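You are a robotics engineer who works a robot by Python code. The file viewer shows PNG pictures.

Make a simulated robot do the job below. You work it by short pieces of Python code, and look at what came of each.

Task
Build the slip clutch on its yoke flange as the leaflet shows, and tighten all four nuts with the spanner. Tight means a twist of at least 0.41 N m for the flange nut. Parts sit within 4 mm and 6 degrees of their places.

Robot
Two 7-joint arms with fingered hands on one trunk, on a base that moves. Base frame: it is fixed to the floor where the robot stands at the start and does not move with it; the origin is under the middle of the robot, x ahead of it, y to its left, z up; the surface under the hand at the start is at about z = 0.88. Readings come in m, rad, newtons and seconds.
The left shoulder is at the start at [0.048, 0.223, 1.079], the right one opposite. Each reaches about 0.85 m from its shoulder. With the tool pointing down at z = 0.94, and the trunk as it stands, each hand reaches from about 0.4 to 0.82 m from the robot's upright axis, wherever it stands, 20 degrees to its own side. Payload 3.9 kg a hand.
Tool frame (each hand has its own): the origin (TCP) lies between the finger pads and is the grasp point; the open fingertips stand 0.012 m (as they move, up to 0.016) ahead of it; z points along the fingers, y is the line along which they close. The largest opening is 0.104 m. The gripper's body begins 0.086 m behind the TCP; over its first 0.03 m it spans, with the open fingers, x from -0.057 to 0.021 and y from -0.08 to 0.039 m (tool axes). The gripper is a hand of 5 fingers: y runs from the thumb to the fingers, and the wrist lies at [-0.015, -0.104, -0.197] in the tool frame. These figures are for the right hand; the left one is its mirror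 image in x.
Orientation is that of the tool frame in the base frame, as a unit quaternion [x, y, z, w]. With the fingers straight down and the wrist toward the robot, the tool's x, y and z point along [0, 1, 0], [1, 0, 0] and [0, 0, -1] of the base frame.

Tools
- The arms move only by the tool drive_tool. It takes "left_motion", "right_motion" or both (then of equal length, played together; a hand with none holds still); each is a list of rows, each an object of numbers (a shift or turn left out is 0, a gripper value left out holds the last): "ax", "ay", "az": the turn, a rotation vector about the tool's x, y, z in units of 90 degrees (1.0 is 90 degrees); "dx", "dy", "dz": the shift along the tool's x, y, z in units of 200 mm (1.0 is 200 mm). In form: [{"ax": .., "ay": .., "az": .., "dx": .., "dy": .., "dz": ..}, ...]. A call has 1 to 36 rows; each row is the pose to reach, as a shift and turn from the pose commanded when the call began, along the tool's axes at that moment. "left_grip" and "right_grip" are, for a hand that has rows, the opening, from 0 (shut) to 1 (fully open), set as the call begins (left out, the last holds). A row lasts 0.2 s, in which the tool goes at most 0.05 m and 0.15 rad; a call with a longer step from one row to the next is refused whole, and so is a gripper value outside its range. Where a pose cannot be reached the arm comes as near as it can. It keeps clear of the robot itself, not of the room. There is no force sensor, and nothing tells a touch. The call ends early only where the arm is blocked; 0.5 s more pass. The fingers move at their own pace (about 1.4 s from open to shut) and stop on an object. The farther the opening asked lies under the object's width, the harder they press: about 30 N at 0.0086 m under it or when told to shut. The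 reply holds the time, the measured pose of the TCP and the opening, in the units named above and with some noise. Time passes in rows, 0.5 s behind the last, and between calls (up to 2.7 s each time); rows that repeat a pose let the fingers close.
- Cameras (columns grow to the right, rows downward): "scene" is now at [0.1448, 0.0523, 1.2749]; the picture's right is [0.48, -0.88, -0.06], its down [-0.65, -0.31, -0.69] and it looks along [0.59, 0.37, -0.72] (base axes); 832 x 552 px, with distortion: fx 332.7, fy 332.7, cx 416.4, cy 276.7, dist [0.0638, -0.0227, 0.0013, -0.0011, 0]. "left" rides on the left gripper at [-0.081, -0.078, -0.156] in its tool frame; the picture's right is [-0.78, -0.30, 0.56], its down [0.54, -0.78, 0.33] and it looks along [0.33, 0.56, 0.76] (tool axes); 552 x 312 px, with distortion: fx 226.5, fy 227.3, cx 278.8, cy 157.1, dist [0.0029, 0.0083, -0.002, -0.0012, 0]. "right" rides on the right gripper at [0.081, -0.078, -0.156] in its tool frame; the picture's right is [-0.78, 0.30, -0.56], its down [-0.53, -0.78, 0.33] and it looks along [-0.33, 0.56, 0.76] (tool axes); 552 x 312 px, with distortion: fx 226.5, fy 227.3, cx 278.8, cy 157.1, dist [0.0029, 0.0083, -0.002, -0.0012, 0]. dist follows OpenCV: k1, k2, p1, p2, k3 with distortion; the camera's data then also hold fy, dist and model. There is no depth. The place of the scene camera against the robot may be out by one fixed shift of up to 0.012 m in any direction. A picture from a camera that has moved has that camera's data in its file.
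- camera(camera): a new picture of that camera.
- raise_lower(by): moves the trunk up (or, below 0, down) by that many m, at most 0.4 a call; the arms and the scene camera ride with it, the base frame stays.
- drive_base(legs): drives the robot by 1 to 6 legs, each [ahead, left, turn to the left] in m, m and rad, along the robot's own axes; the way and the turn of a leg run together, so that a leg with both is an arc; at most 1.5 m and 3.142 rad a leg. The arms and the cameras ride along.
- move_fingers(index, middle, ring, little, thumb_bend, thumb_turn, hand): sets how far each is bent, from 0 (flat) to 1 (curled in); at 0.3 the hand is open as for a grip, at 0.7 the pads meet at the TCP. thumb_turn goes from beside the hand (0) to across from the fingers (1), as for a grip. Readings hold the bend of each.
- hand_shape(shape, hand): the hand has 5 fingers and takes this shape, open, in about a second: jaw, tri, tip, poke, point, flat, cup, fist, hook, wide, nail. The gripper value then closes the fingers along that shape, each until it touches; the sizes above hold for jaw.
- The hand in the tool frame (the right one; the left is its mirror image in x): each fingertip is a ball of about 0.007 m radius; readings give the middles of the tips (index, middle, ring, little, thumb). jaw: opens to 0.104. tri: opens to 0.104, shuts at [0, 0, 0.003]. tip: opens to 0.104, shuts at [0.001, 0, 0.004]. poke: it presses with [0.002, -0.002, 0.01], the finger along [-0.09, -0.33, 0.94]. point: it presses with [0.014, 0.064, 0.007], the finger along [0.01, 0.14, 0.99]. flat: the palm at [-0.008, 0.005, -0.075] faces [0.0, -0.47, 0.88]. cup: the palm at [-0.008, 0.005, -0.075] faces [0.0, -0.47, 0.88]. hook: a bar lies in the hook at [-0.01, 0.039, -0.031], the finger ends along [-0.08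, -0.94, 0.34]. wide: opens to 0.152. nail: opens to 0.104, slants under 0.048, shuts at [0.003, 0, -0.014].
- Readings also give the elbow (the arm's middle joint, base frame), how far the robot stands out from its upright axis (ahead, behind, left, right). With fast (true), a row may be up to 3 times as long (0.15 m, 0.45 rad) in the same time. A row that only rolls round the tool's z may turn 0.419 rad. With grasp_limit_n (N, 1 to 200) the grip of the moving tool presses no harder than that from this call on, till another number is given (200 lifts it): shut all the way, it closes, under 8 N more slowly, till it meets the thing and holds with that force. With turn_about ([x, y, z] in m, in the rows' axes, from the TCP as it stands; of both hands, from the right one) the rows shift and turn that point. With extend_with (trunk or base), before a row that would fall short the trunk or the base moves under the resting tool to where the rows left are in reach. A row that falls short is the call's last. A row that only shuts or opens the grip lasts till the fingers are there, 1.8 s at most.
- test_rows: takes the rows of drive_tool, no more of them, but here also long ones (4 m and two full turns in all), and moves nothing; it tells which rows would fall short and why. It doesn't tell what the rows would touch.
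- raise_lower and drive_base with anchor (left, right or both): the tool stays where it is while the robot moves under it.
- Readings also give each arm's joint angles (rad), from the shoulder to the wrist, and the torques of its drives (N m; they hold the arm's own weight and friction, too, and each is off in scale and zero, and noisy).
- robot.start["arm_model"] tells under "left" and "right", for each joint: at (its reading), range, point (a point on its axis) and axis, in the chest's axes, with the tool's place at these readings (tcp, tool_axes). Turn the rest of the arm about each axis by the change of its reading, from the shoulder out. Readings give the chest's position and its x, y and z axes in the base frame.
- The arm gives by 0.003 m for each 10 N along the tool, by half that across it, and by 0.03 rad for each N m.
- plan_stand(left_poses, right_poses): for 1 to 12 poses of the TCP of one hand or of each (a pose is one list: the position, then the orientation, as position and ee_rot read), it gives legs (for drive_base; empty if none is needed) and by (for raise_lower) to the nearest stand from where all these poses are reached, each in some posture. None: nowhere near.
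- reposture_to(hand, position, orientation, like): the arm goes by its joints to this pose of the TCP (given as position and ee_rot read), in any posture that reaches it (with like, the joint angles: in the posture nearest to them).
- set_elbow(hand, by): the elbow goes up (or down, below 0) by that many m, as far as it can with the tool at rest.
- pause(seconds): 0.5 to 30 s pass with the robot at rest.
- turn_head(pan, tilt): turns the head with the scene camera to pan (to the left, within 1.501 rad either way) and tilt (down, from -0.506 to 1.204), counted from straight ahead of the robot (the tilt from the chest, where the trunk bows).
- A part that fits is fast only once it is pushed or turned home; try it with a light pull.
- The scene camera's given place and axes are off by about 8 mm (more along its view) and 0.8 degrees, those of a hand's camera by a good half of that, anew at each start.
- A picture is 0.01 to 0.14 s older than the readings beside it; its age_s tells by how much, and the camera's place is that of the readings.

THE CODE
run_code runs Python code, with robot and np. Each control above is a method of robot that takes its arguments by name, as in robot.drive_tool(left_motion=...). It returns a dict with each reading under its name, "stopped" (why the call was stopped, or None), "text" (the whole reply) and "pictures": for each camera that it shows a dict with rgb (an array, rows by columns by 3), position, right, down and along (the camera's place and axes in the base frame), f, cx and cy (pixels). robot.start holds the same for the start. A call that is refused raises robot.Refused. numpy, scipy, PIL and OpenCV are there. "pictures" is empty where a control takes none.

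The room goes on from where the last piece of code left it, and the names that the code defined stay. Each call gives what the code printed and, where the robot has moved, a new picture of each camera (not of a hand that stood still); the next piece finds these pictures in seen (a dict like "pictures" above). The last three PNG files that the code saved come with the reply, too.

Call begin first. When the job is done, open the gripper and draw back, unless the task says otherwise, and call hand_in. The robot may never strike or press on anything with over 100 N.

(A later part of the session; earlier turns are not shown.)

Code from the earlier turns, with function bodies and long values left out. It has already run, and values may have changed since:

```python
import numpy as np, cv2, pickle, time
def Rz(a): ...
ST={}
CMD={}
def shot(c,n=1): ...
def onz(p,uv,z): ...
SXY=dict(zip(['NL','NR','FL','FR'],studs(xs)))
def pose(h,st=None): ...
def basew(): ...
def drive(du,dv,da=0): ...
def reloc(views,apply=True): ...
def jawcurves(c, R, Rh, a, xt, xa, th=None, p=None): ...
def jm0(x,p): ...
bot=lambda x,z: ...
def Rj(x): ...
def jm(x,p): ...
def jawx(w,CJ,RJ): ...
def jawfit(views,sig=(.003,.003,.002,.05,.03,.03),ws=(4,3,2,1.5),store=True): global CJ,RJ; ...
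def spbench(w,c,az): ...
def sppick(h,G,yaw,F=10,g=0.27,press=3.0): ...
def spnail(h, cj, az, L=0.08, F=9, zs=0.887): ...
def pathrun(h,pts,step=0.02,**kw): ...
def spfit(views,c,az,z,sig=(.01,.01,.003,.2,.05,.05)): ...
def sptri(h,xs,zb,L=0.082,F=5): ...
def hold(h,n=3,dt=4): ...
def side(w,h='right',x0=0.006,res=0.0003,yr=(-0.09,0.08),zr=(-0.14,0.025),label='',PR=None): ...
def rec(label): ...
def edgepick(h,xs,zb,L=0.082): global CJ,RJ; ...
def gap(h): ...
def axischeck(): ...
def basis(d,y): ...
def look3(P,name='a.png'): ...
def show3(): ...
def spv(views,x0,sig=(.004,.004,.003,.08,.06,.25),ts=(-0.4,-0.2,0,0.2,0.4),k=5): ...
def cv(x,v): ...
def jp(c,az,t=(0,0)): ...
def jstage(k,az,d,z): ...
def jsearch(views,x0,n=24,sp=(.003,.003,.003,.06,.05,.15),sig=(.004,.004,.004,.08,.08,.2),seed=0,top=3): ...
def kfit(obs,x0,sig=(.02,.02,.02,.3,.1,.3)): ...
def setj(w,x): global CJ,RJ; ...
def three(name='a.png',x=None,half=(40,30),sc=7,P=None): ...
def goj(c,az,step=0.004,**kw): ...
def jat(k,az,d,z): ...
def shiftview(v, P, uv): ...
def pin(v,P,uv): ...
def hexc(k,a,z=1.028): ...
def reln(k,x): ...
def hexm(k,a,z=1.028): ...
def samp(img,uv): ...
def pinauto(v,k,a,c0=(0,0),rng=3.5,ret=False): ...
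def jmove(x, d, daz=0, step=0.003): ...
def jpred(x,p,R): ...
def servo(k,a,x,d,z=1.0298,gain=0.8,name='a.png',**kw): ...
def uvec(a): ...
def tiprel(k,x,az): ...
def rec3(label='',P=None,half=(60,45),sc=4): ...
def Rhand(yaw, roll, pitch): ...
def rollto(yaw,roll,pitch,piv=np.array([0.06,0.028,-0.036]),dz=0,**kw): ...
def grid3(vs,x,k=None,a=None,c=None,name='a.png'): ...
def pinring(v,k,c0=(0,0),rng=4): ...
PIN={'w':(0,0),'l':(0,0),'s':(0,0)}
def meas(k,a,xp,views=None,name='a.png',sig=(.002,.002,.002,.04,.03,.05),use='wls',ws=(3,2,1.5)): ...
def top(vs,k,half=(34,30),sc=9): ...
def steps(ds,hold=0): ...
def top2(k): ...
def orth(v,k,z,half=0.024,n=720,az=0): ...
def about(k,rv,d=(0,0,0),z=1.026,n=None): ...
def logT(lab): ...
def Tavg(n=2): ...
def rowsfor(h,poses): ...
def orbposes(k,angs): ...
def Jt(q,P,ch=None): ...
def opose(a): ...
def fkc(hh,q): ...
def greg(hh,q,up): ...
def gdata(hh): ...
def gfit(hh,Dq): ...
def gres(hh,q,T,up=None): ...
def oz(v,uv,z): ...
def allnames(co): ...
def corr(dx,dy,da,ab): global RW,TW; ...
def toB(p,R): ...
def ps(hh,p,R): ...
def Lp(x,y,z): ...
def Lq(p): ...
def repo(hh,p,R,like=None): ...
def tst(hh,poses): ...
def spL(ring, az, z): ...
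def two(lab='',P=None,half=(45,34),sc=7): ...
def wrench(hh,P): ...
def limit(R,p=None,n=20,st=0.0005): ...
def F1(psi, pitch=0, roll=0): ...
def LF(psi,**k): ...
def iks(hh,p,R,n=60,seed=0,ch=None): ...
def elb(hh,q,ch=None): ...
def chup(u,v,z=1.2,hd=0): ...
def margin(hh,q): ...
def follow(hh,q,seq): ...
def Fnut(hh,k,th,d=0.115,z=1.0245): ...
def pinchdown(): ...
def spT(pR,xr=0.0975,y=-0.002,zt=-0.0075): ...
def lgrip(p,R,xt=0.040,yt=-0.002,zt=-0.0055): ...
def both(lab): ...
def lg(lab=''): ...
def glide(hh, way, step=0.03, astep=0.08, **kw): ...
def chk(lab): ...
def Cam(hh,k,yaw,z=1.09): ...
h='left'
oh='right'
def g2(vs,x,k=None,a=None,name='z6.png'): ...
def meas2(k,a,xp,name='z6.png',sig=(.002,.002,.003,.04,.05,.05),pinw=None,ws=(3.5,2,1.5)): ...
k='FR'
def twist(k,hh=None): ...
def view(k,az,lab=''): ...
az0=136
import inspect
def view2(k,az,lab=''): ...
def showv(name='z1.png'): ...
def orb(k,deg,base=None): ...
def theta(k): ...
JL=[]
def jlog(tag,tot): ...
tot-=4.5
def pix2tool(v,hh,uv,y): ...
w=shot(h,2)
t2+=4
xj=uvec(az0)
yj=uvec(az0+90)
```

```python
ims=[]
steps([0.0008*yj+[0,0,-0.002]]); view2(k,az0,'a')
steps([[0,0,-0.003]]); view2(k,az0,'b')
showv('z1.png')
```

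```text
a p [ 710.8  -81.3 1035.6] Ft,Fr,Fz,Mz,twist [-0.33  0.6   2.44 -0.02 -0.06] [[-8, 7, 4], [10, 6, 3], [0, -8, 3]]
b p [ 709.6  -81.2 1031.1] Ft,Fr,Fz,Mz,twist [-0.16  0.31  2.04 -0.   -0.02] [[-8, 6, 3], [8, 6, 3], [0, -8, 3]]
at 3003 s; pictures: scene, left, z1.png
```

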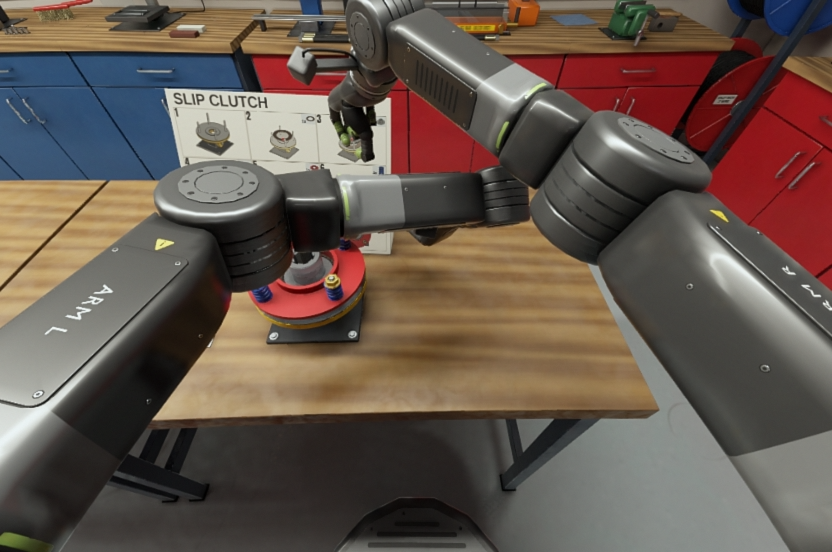

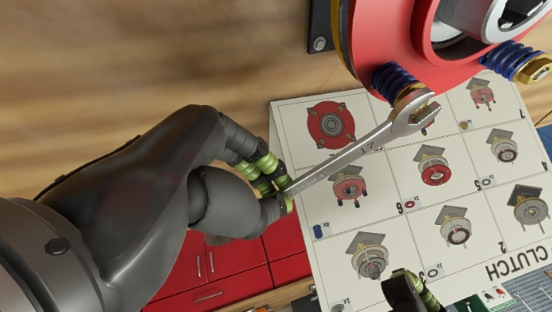

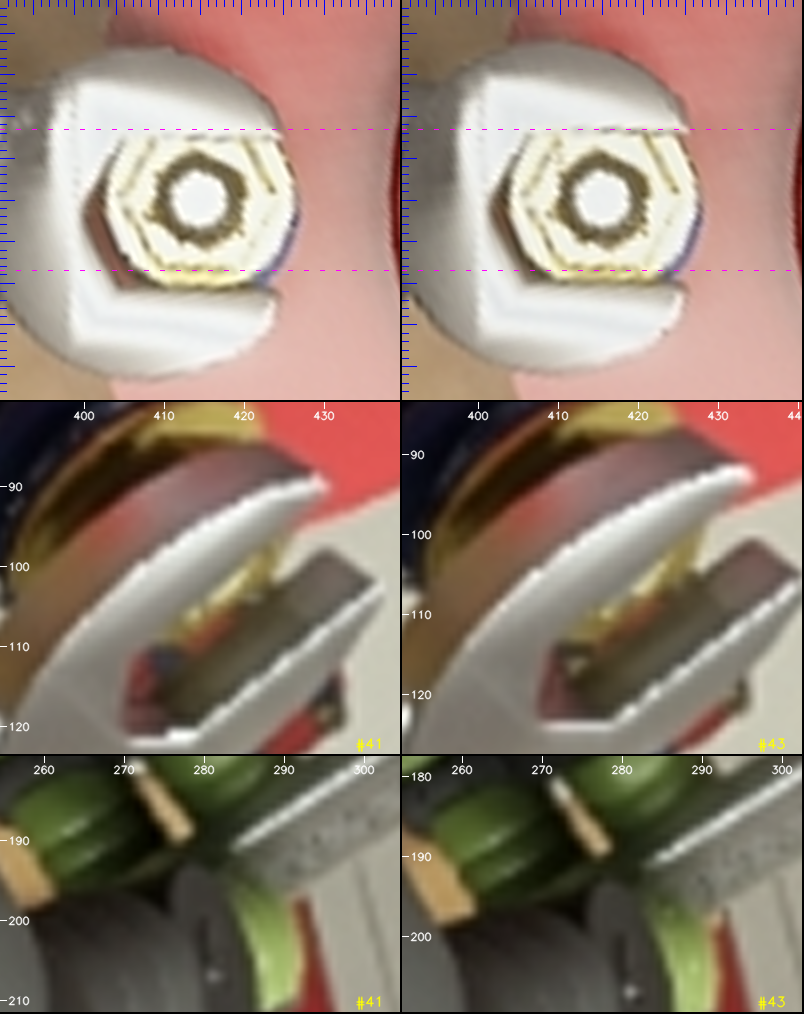

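```python
ims=[]
steps([0.0012*yj+[0,0,-0.001]]); view2(k,az0,'a')
steps([0.0010*yj+[0,0,-0.0015]]); view2(k,az0,'b')
showv('z1.png')
```

```text
a p [ 707.5  -81.6 1032.4] Ft,Fr,Fz,Mz,twist [-0.01 -0.    2.34 -0.03 -0.03] [[-8, 6, 3], [8, 6, 3], [0, -8, 3]]
b p [ 707.3  -83.5 1029. ] Ft,Fr,Fz,Mz,twist [ 1.   -0.28  3.21  0.01  0.13] [[-8, 7, 3], [8, 6, 3], [0, -8, 3]]
at 3004 s; pictures: scene, z1.png
```

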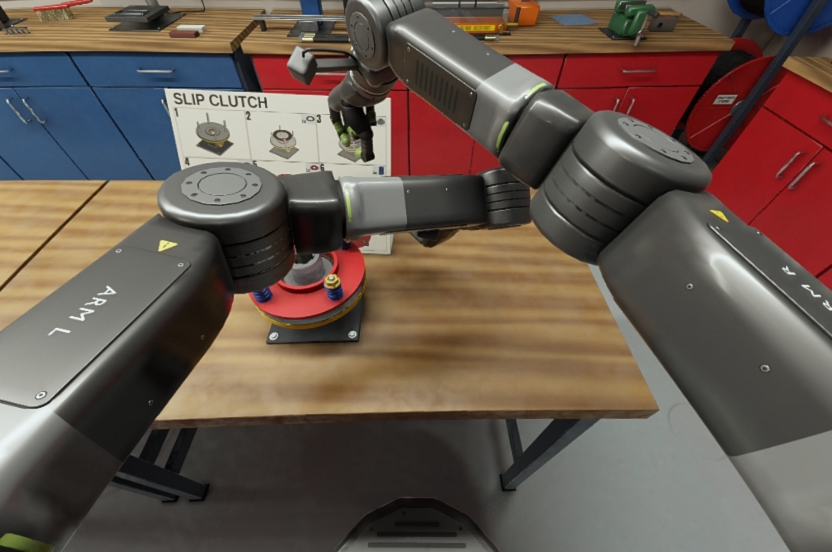

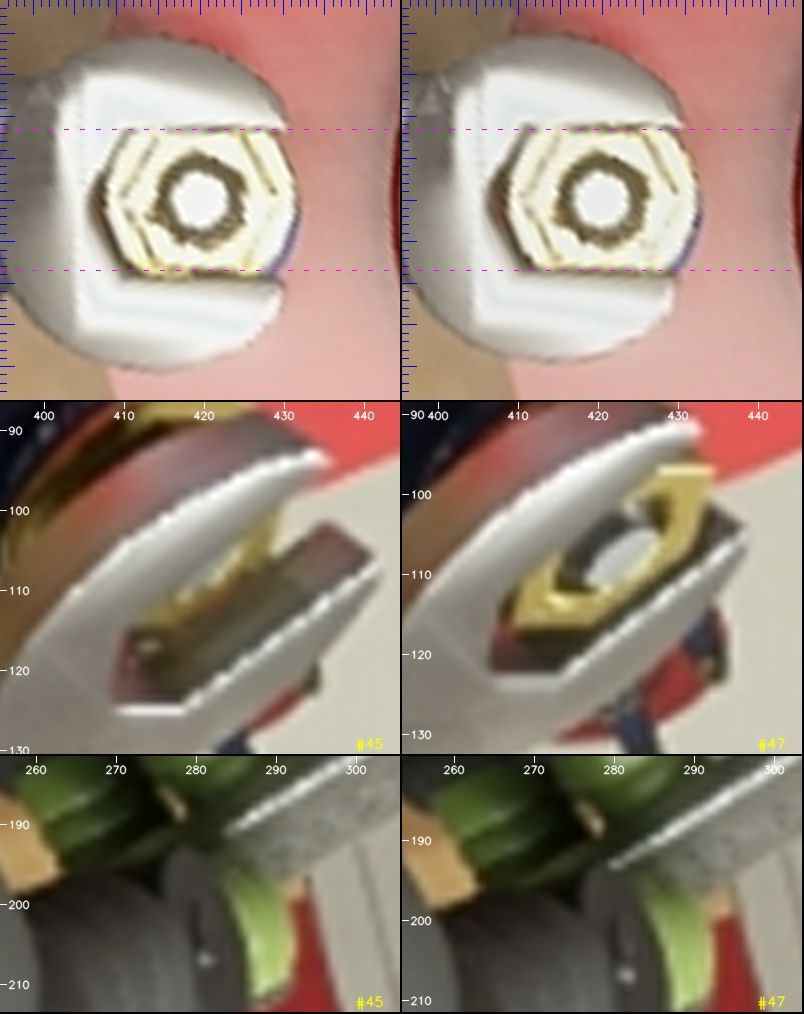

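```python
ims=[]
steps([0.001*xj+[0,0,-0.0025]]); view2(k,az0,'seat')
tot=0
for i in range(5):
    about(k,[0,0,-5]); tot+=5; jlog('FR2',tot)
    if i%2==0: view2(k,az0-tot,'%d th %.1f'%(tot,theta(k)))
    print('    g',JL[-1]['g'].round(2),JL[-1]['tw'].round(2))
showv('z1.png')
```

```text
seat p [ 706.6  -82.  1025.6] Ft,Fr,Fz,Mz,twist [-0.27  0.25  2.35  0.04  0.01] [[-8, 7, 3], [8, 6, 3], [0, -8, 3]]
5 th -64.8 p [ 698.7  -86.1 1026.4] Ft,Fr,Fz,Mz,twist [ 2.74 -1.13  2.76  0.04  0.38] [[-8, 7, 3], [8, 6, 3], [0, -8, 3]]
    g [ 0.41 -0.86  0.78  0.42 -0.01  0.49 -0.07] [ 2.74 -1.13  2.76  0.04  0.38]
    g [ 0.37 -1.49  0.85  0.66 -0.04  0.11 -0.01] [ 2.83  0.5   2.25 -0.01  0.33]
15 th -75.6 p [ 677.3  -94.2 1027.5] Ft,Fr,Fz,Mz,twist [1.82 0.4  1.86 0.06 0.28] [[-8, 7, 3], [10, 5, 3], [0, -8, 3]]
    g [ 0.19 -0.49  0.73  0.73 -0.13  0.03 -0.07] [1.82 0.4  1.86 0.06 0.28]
    g [ 0.27 -0.07  0.62  0.78  0.11  0.5   0.07] [ 3.64 -1.52  2.55  0.01  0.45]
25 th -85.6 p [ 656.4  -96.9 1026.3] Ft,Fr,Fz,Mz,twist [2.29 0.61 2.03 0.01 0.29] [[-7, 7, 3], [10, 5, 3], [0, -8, 3]]
    g [ 0.69 -1.41  0.59  0.5  -0.02  0.1  -0.09] [2.29 0.61 2.03 0.01 0.29]
at 3011 s; pictures: scene, left, z1.png
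```

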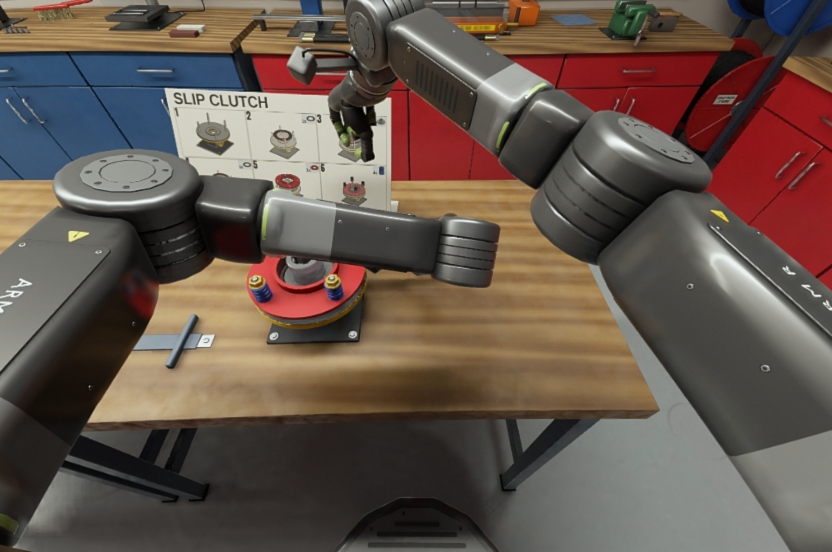

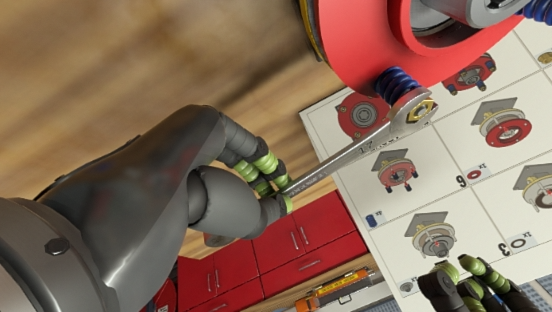

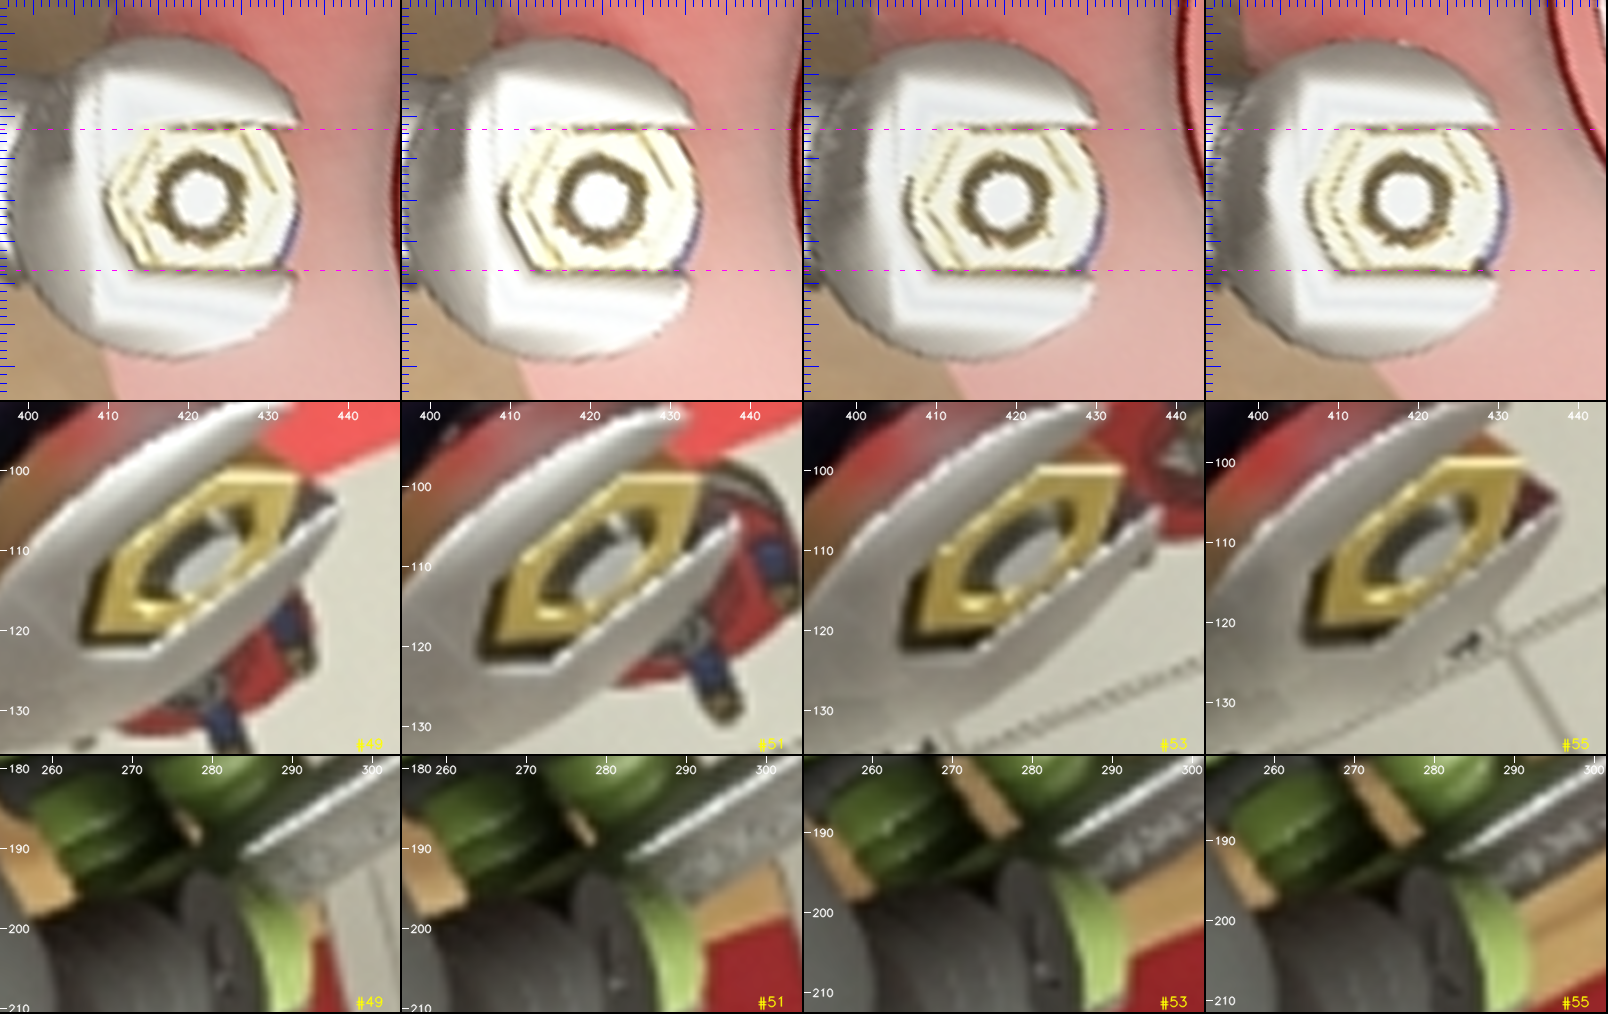

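```python
ims=[]
for i in range(7):
    about(k,[0,0,-5]); tot+=5; jlog('FR2',tot)
    if i%2==0: view2(k,az0-tot,'%d th %.1f'%(tot,theta(k)))
    print('    g',JL[-1]['g'].round(2),JL[-1]['tw'].round(2))
    if JL[-1]['tw'][4]>0.9: break
showv('z1.png')
```

```text
30 th -90.7 p [ 645.5  -97.2 1027.3] Ft,Fr,Fz,Mz,twist [ 3.12 -1.06  2.25  0.08  0.46] [[-8, 6, 2], [10, 5, 3], [0, -8, 3]]
    g [ 0.16  0.44  0.44  0.93 -0.02  0.34 -0.01] [ 3.12 -1.06  2.25  0.08  0.46]
    g [ 0.68 -0.1   0.72  1.39  0.14  0.15 -0.11] [ 4.42 -0.14  2.9   0.12  0.65]
40 th -100.4 p [ 625.1  -95.6 1027.9] Ft,Fr,Fz,Mz,twist [ 5.42 -0.77  2.82  0.03  0.69] [[-8, 6, 2], [10, 5, 3], [0, -8, 3]]
    g [-0.33 -0.33  0.32  1.4   0.09  0.45  0.02] [ 5.42 -0.77  2.82  0.03  0.69]
    g [ 0.72  0.29  0.18  0.23  0.11  0.61 -0.05] [ 2.92 -1.74  2.17  0.04  0.4 ]
50 th -110.9 p [ 603.5  -89.8 1026.9] Ft,Fr,Fz,Mz,twist [ 4.42 -2.43  2.16  0.12  0.66] [[-8, 6, 2], [8, 5, 4], [0, -8, 3]]
    g [ 0.01  1.43 -0.19  0.65  0.13  0.7  -0.04] [ 4.42 -2.43  2.16  0.12  0.66]
    g [ 0.11  2.02 -0.34  0.22  0.17  0.83  0.01] [ 4.25 -3.15  1.85  0.1   0.62]
60 th -121.1 p [ 584.5  -79.7 1028. ] Ft,Fr,Fz,Mz,twist [ 4.94 -2.    1.86  0.07  0.66] [[-8, 6, 2], [8, 5, 4], [0, -8, 3]]
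    g [ 0.06  1.42 -0.28  0.54  0.24  0.66  0.02] [ 4.94 -2.    1.86  0.07  0.66]
at 3020 s; pictures: scene, left, z1.png
```

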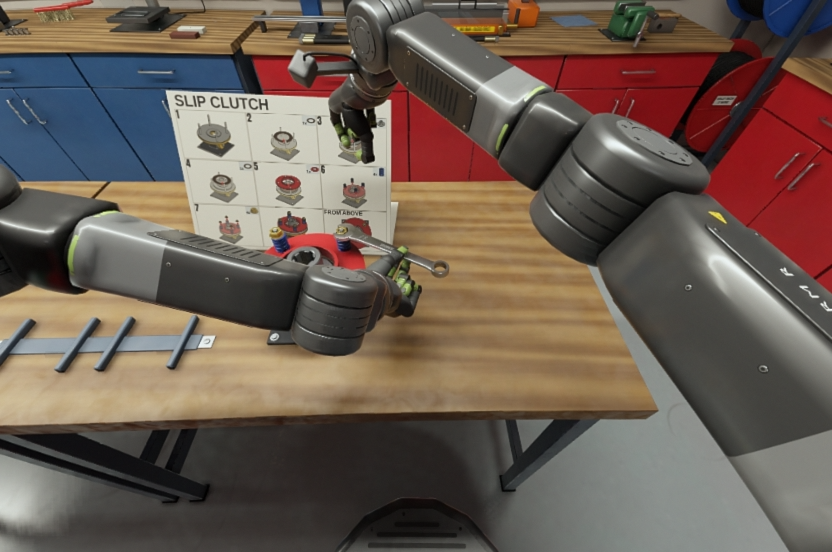

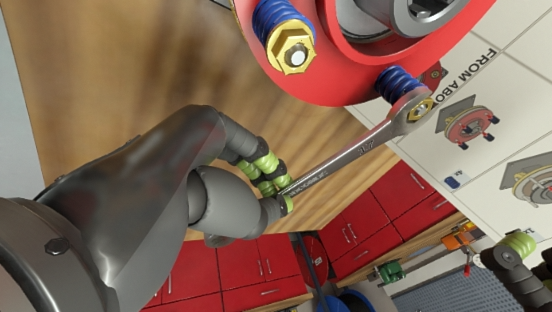

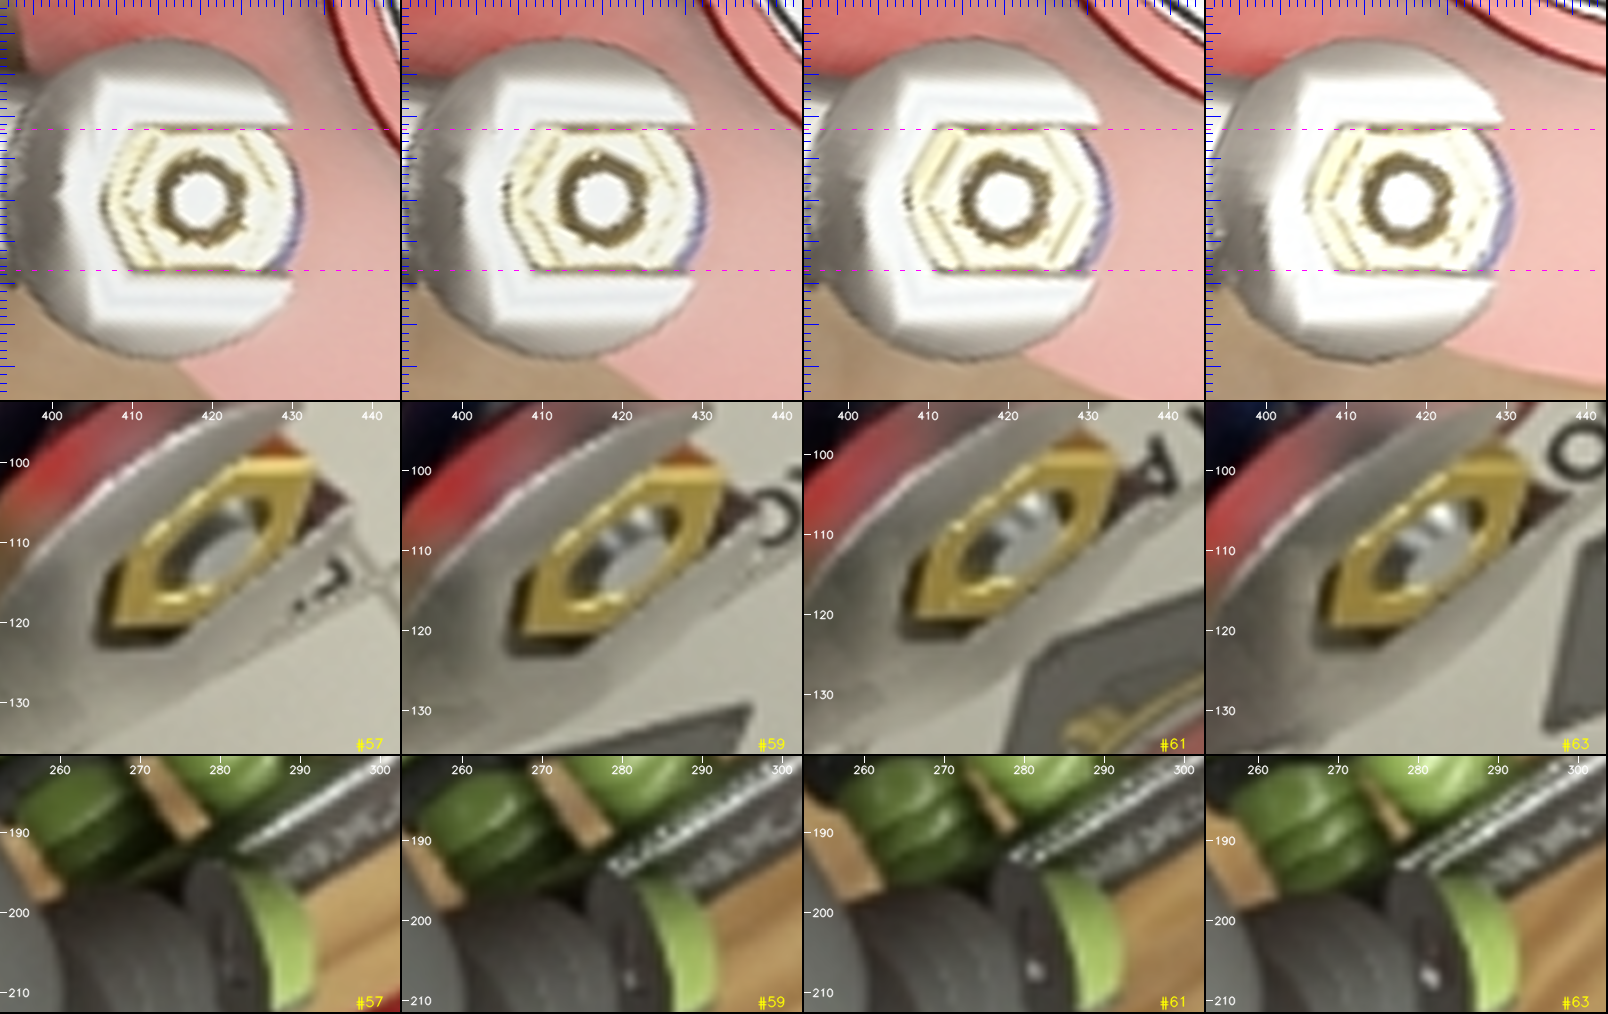

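```python
ims=[]
about(k,[0,0,-3]); tot+=3; jlog('FR2',tot); print(JL[-1]['tw'].round(2))
about(k,[0,0,5]); tot-=5; view2(k,az0-tot,'back')
xj=uvec(az0-tot)
steps([-0.003*xj]); view2(k,az0-tot,'out3')
steps([[0,0,0.010]]); view2(k,az0-tot,'up10')
steps([[0,0,0.010]]); view2(k,az0-tot,'up20')
showv('z1.png')
```

```text
[ 5.66 -3.26  1.77  0.12  0.81]
back p [ 587.1  -81.5 1027.4] Ft,Fr,Fz,Mz,twist [ 0.59 -1.93  2.46 -0.03  0.04] [[-8, 6, 2], [8, 5, 4], [0, -8, 3]]
out3 p [ 585.1  -84.4 1027.7] Ft,Fr,Fz,Mz,twist [ 1.16  0.38  2.29 -0.03  0.11] [[-8, 6, 2], [8, 5, 4], [0, -8, 3]]
up10 p [ 587.3  -84.7 1037.1] Ft,Fr,Fz,Mz,twist [ 1.33 -0.36  2.69  0.1   0.27] [[-8, 6, 2], [8, 5, 2], [-1, -8, 4]]
up20 p [ 586.4  -84.6 1047.6] Ft,Fr,Fz,Mz,twist [ 0.48 -0.38  2.06  0.09  0.15] [[-8, 6, 2], [8, 5, 2], [-1, -8, 4]]
at 3026 s; pictures: scene, left, z1.png
```

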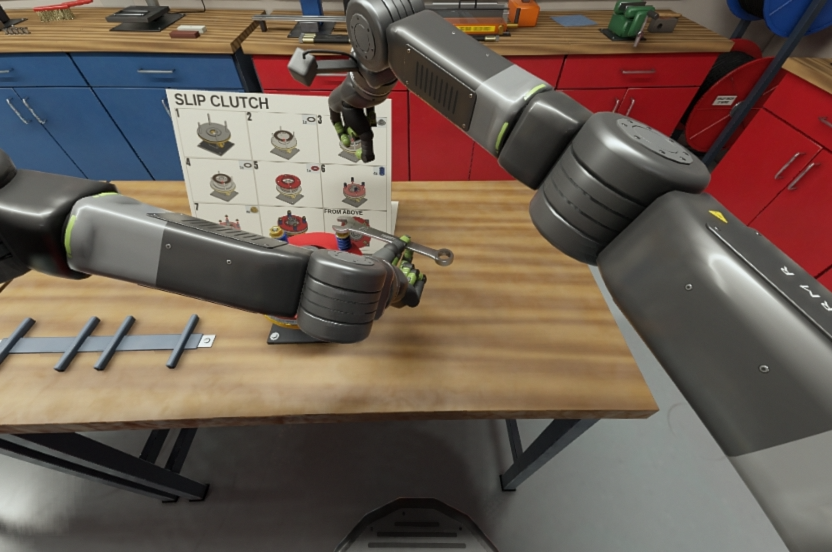

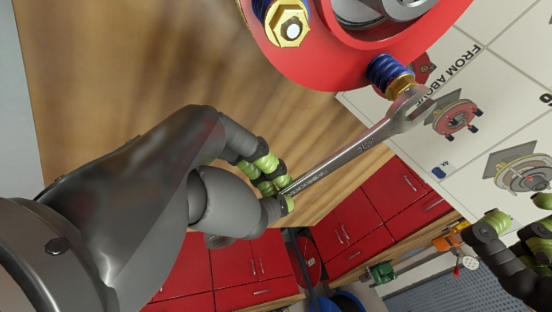

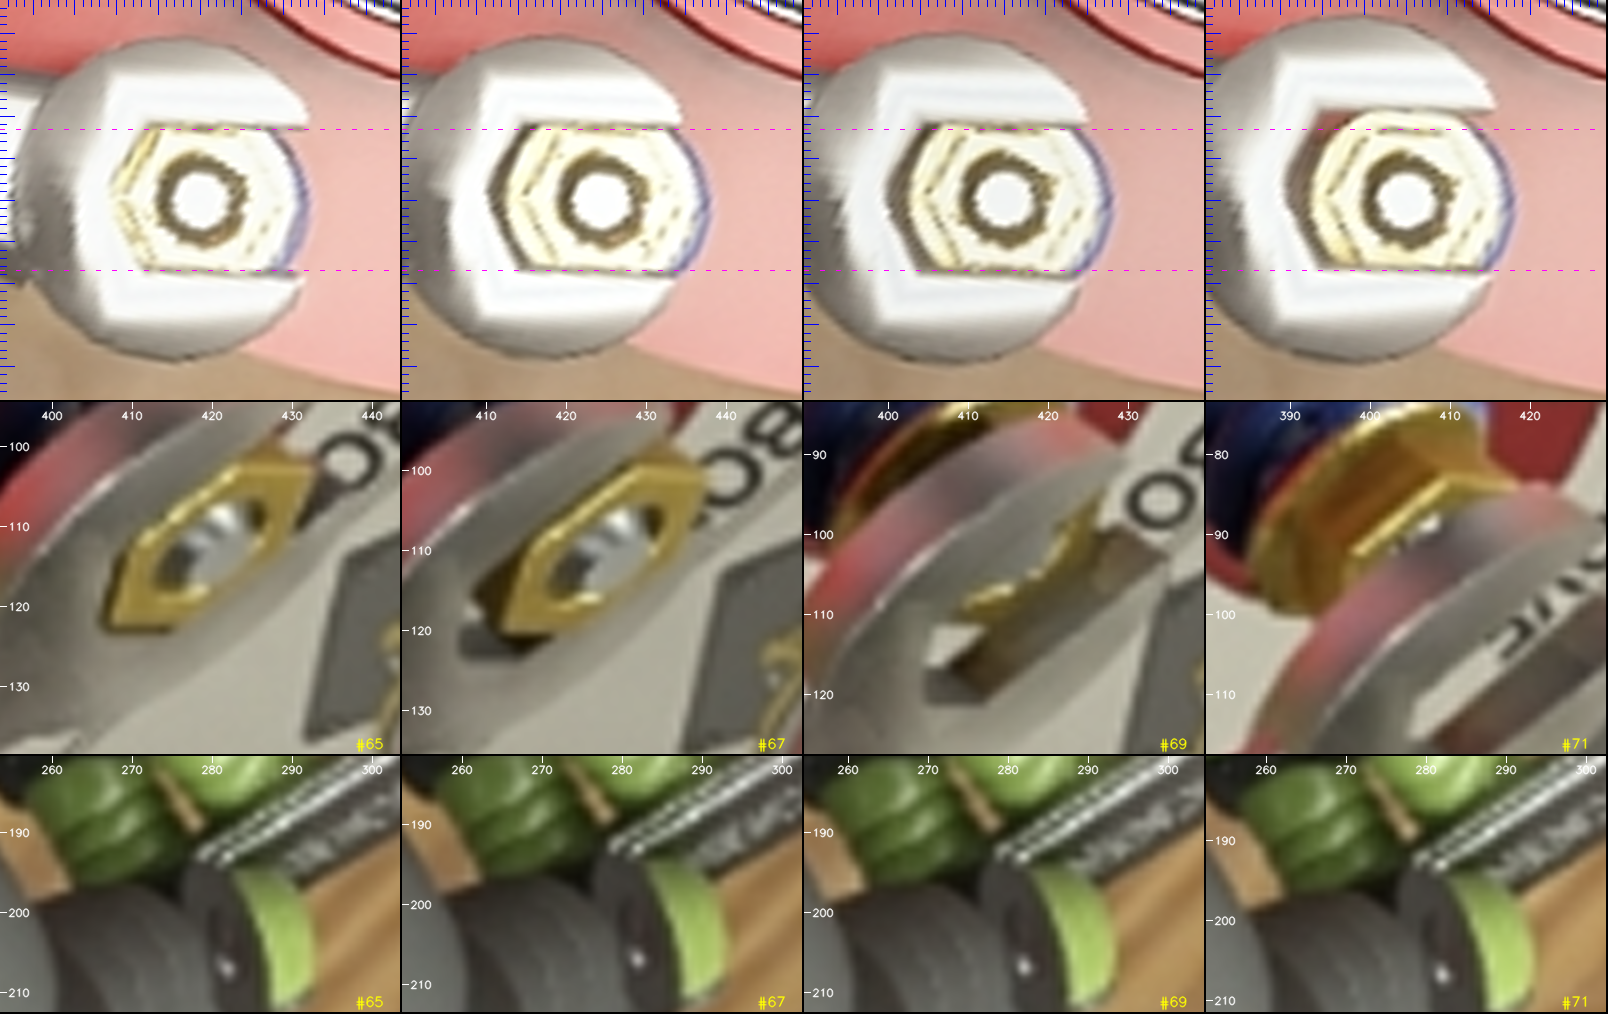

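```python
steps([[0,0,0.008]])
pS,RS=CMD[h]; NT={'left':RS.T@(np.r_[SXY['FR'],pS[2]]-pS)}; JAZ={'left':RS.T@uvec(az0-tot-2.5)}
print(NT,JAZ)
def seatpose(k,az,z,hh=None):
    hh=hh or h; a0=np.degrees(np.arctan2(*(RS@JAZ[hh])[[1,0]])); R=Rz(az-a0)@RS
    p=np.r_[SXY[k],z]-R@NT[hh]; p[2]=z; return p,R
for az in (147,107): print(az,seatpose('NR',az,1.055)[0],tst(h,[seatpose('NR',az,1.055)]).split('\n')[0])
print(tst(h,[seatpose('NR',a,1.03) for a in (100,120,147,130,110,95)]).split('\n')[0])
for yw in (35,50,20): print(yw,Cam('right','NR',yw,1.10)[0],tst(oh,[Cam('right','NR',yw,1.10)]).split('\n')[0])
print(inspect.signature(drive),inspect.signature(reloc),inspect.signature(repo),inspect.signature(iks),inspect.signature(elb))
print({k_:ST[k_] for k_ in ST if 'elbow' in k_}, basew())
```

```text
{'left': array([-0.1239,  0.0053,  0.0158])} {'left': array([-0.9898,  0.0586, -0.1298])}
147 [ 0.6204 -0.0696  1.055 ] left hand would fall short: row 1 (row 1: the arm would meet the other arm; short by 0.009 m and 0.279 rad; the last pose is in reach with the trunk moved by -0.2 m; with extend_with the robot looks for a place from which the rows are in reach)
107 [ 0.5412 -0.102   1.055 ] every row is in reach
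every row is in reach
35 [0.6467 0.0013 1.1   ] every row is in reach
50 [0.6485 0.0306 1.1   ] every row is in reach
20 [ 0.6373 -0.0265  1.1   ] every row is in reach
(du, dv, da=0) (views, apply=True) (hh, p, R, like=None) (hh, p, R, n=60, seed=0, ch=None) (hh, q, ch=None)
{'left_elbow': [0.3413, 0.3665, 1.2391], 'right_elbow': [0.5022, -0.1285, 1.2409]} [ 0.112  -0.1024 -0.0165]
at 3028 s; pictures: scene, left
```

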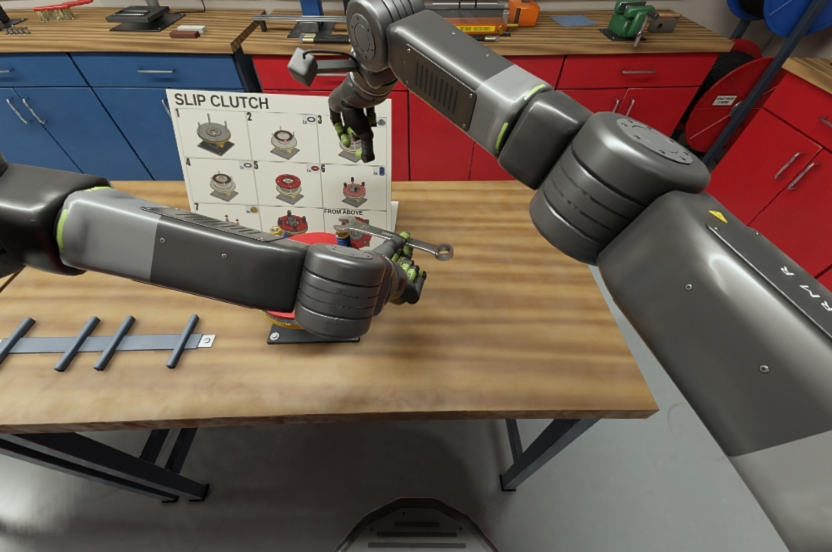

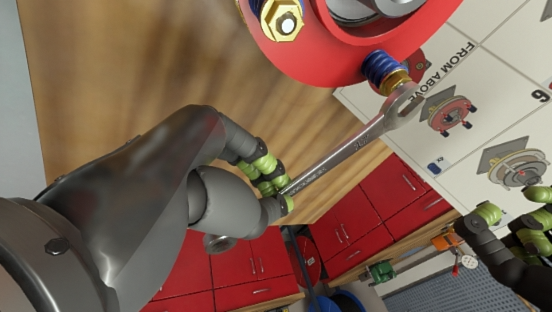

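```python
glide(oh,[Cam('right','NR',35,1.11)])
print({k_:ST[k_] for k_ in ST if 'elbow' in k_})
way=[seatpose('NR',a,1.055) for a in (110,130,147)]
print(tst(h,way).split('\n')[0]); print(tst(h,[seatpose('NR',a,1.03) for a in (110,130,147)]).split('\n')[0])
```

```text
{'left_elbow': [0.3442, 0.3696, 1.2431], 'right_elbow': [0.5307, -0.2102, 1.256]}
every row is in reach
every row is in reach
at 3030 s; pictures: scene, right
```

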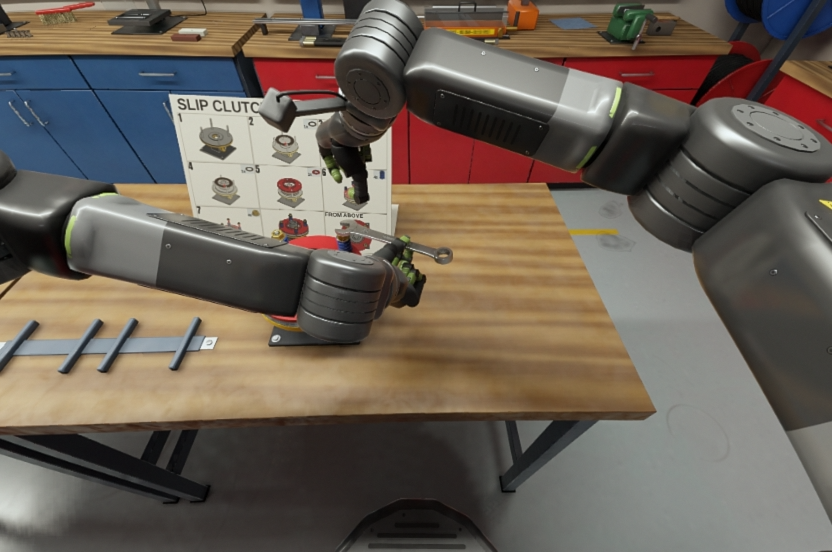

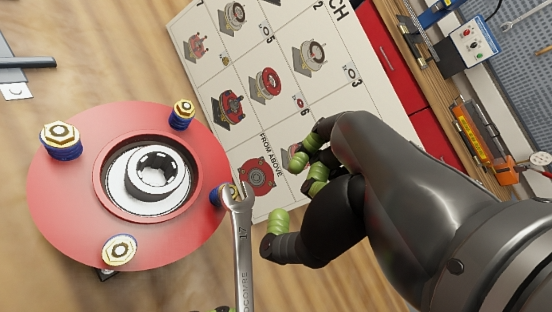

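```python
k='NR'; az0=147
ov=pinring(shot(oh,2),k,(0,0)); print(ov.get('pin')); o0=orth(ov,k,1.028,n=600,az=az0)
glide(h,[seatpose('NR',a,1.055) for a in (115,147)],step=0.02,astep=0.07)
ims=[]; view2(k,az0,'over'); ims.append([o0]); showv('z1.png')
```

```text
[ 2.  -0.5]
over p [ 620.9  -69.1 1055.3] Ft,Fr,Fz,Mz,twist [ 0.45  0.75  2.77 -0.02  0.03] [[-11, 8, 4], [10, 7, 2], [2, -7, 2]]
at 3037 s; pictures: scene, left, z1.png
```

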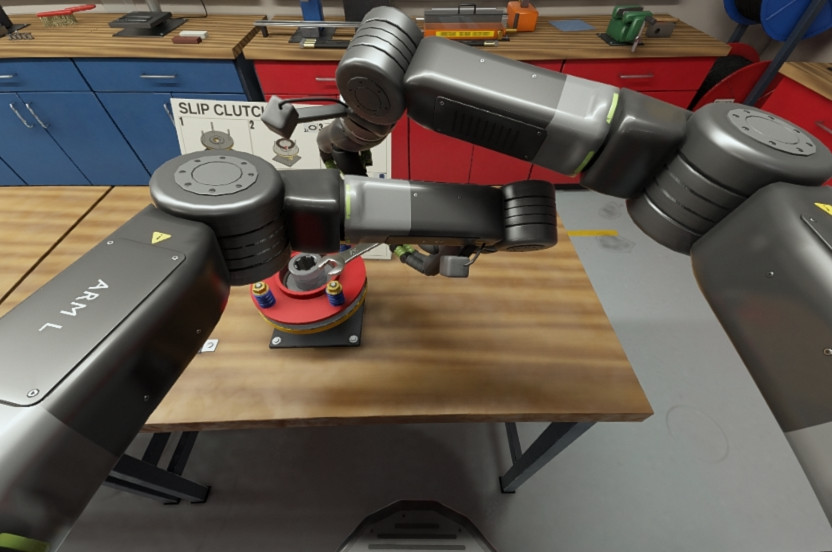

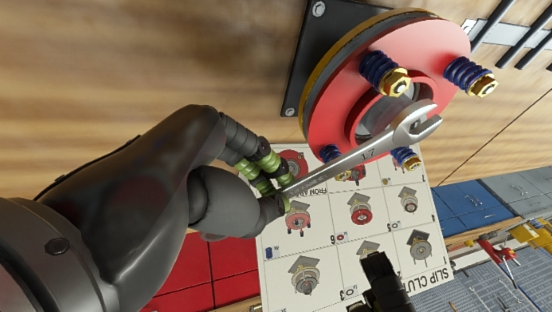

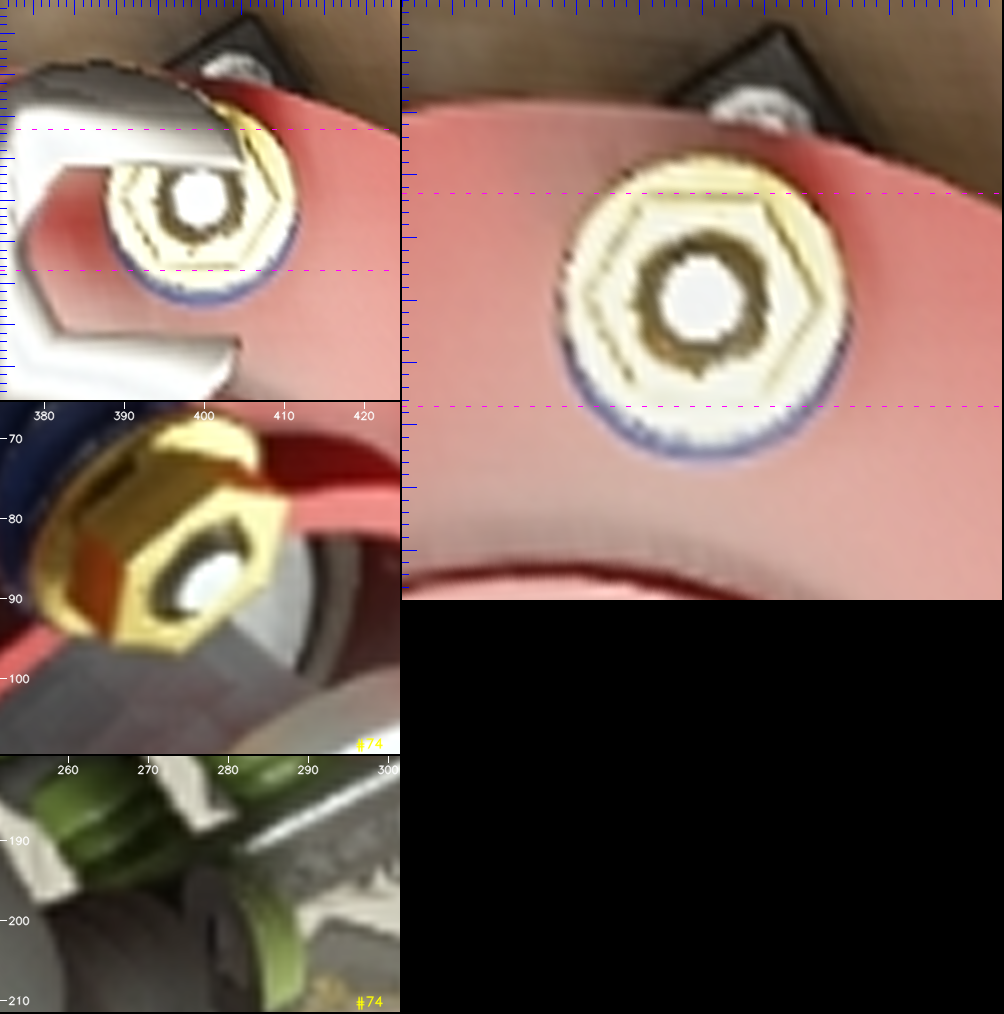

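```python
xj=uvec(az0); yj=uvec(az0+90); ims=[]; PIN['l']=(2,-0.5)
steps([0.005*yj+0.004*xj+[0,0,-0.012]]); view2(k,az0,'a')
steps([[0,0,-0.006]]); view2(k,az0,'b')
showv('z1.png')
```

```text
a p [ 614.   -69.5 1043.2] Ft,Fr,Fz,Mz,twist [-1.54  1.04  1.58  0.01 -0.17] [[-8, 7, 4], [10, 4, 2], [-1, -8, 3]]
b p [ 613.6  -69.9 1037.7] Ft,Fr,Fz,Mz,twist [-0.29  0.9   1.73  0.05  0.01] [[-8, 7, 4], [10, 5, 3], [-1, -8, 3]]
at 3040 s; pictures: scene, left, z1.png
```

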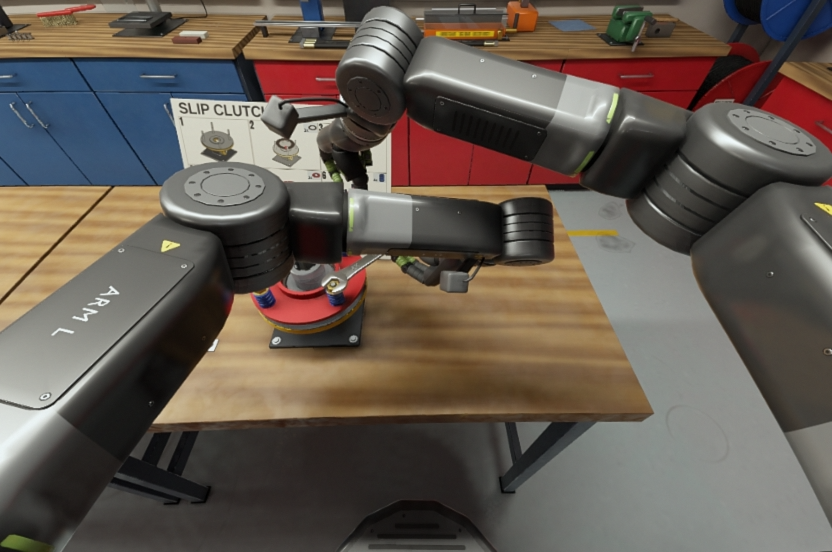

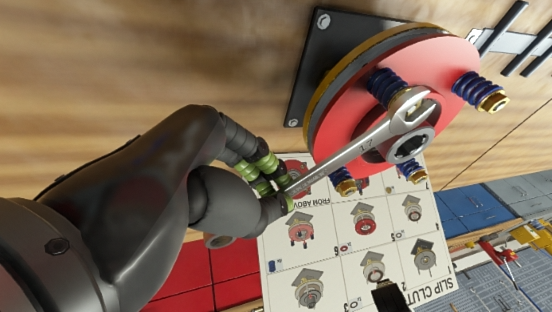

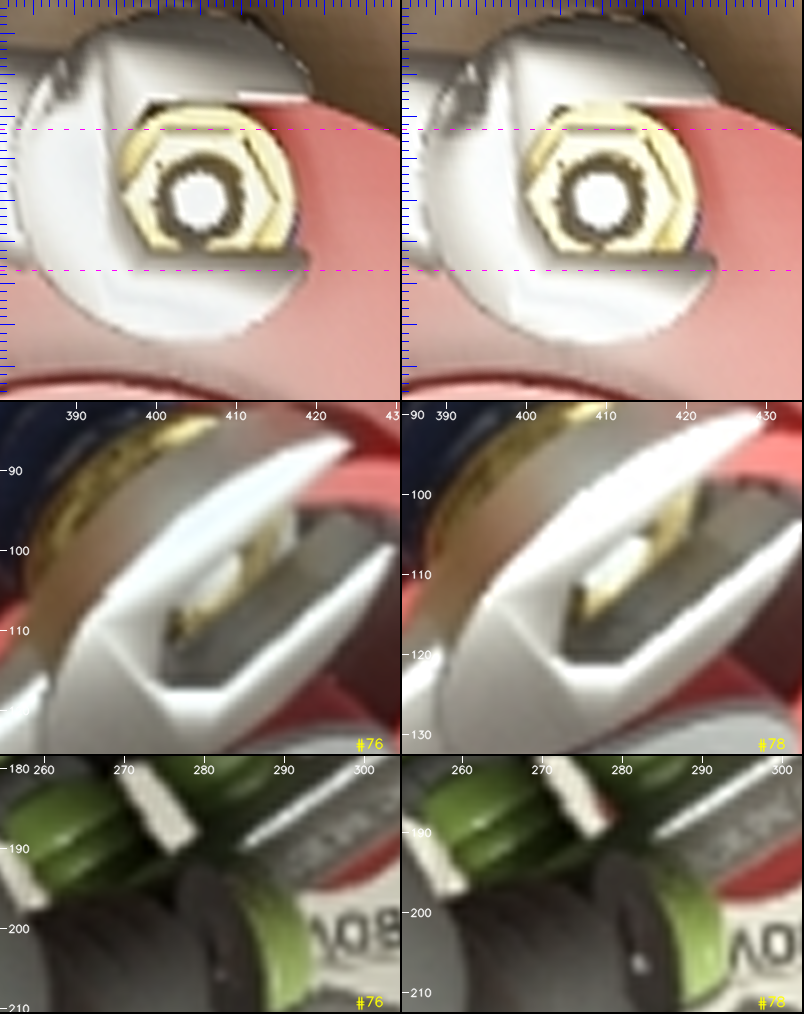

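```python
ims=[]
steps([-0.0015*yj-0.002*xj]); view2(k,az0,'a')
steps([-0.0012*yj+[0,0,-0.002]]); view2(k,az0,'b')
showv('z1.png')
```

```text
a p [ 616.   -68.5 1037.4] Ft,Fr,Fz,Mz,twist [ 0.33  1.57  2.94 -0.    0.04] [[-8, 7, 4], [10, 5, 3], [-1, -8, 3]]
b p [ 616.1  -69.8 1034.6] Ft,Fr,Fz,Mz,twist [-0.41  0.77  2.11  0.   -0.05] [[-8, 7, 4], [10, 6, 2], [0, -9, 4]]
at 3042 s; pictures: scene, z1.png
```

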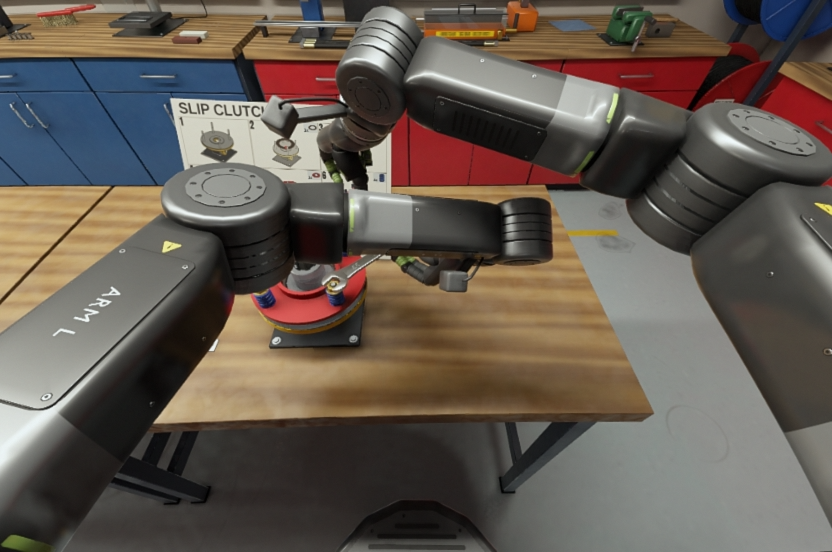

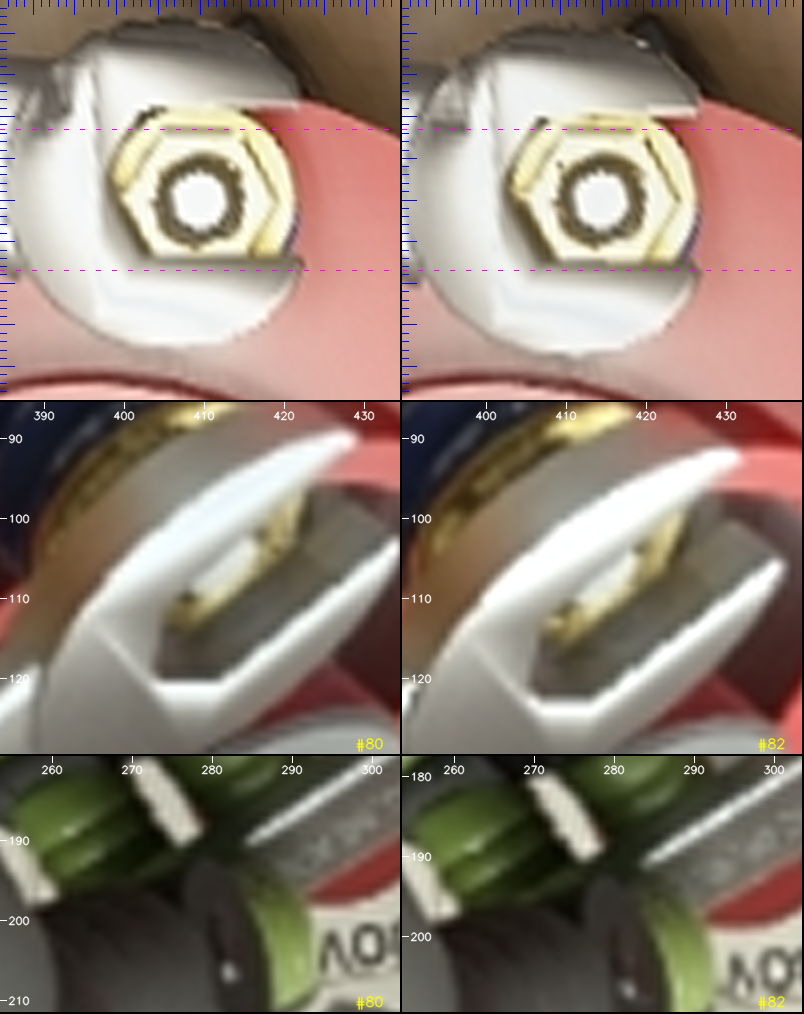

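```python
ims=[]
steps([-0.0012*yj-0.0007*xj+[0,0,-0.001]]); view2(k,az0,'a')
steps([-0.0008*yj+[0,0,-0.002]]); view2(k,az0,'b')
showv('z1.png')
```

```text
a p [ 618.6  -68.7 1036.8] Ft,Fr,Fz,Mz,twist [-1.07  0.97  1.97  0.01 -0.12] [[-8, 7, 4], [10, 6, 2], [0, -9, 4]]
b p [ 619.1  -68.1 1031.9] Ft,Fr,Fz,Mz,twist [ 0.13  1.07  2.44 -0.    0.01] [[-8, 7, 4], [10, 6, 2], [0, -9, 4]]
at 3043 s; pictures: scene, z1.png
```

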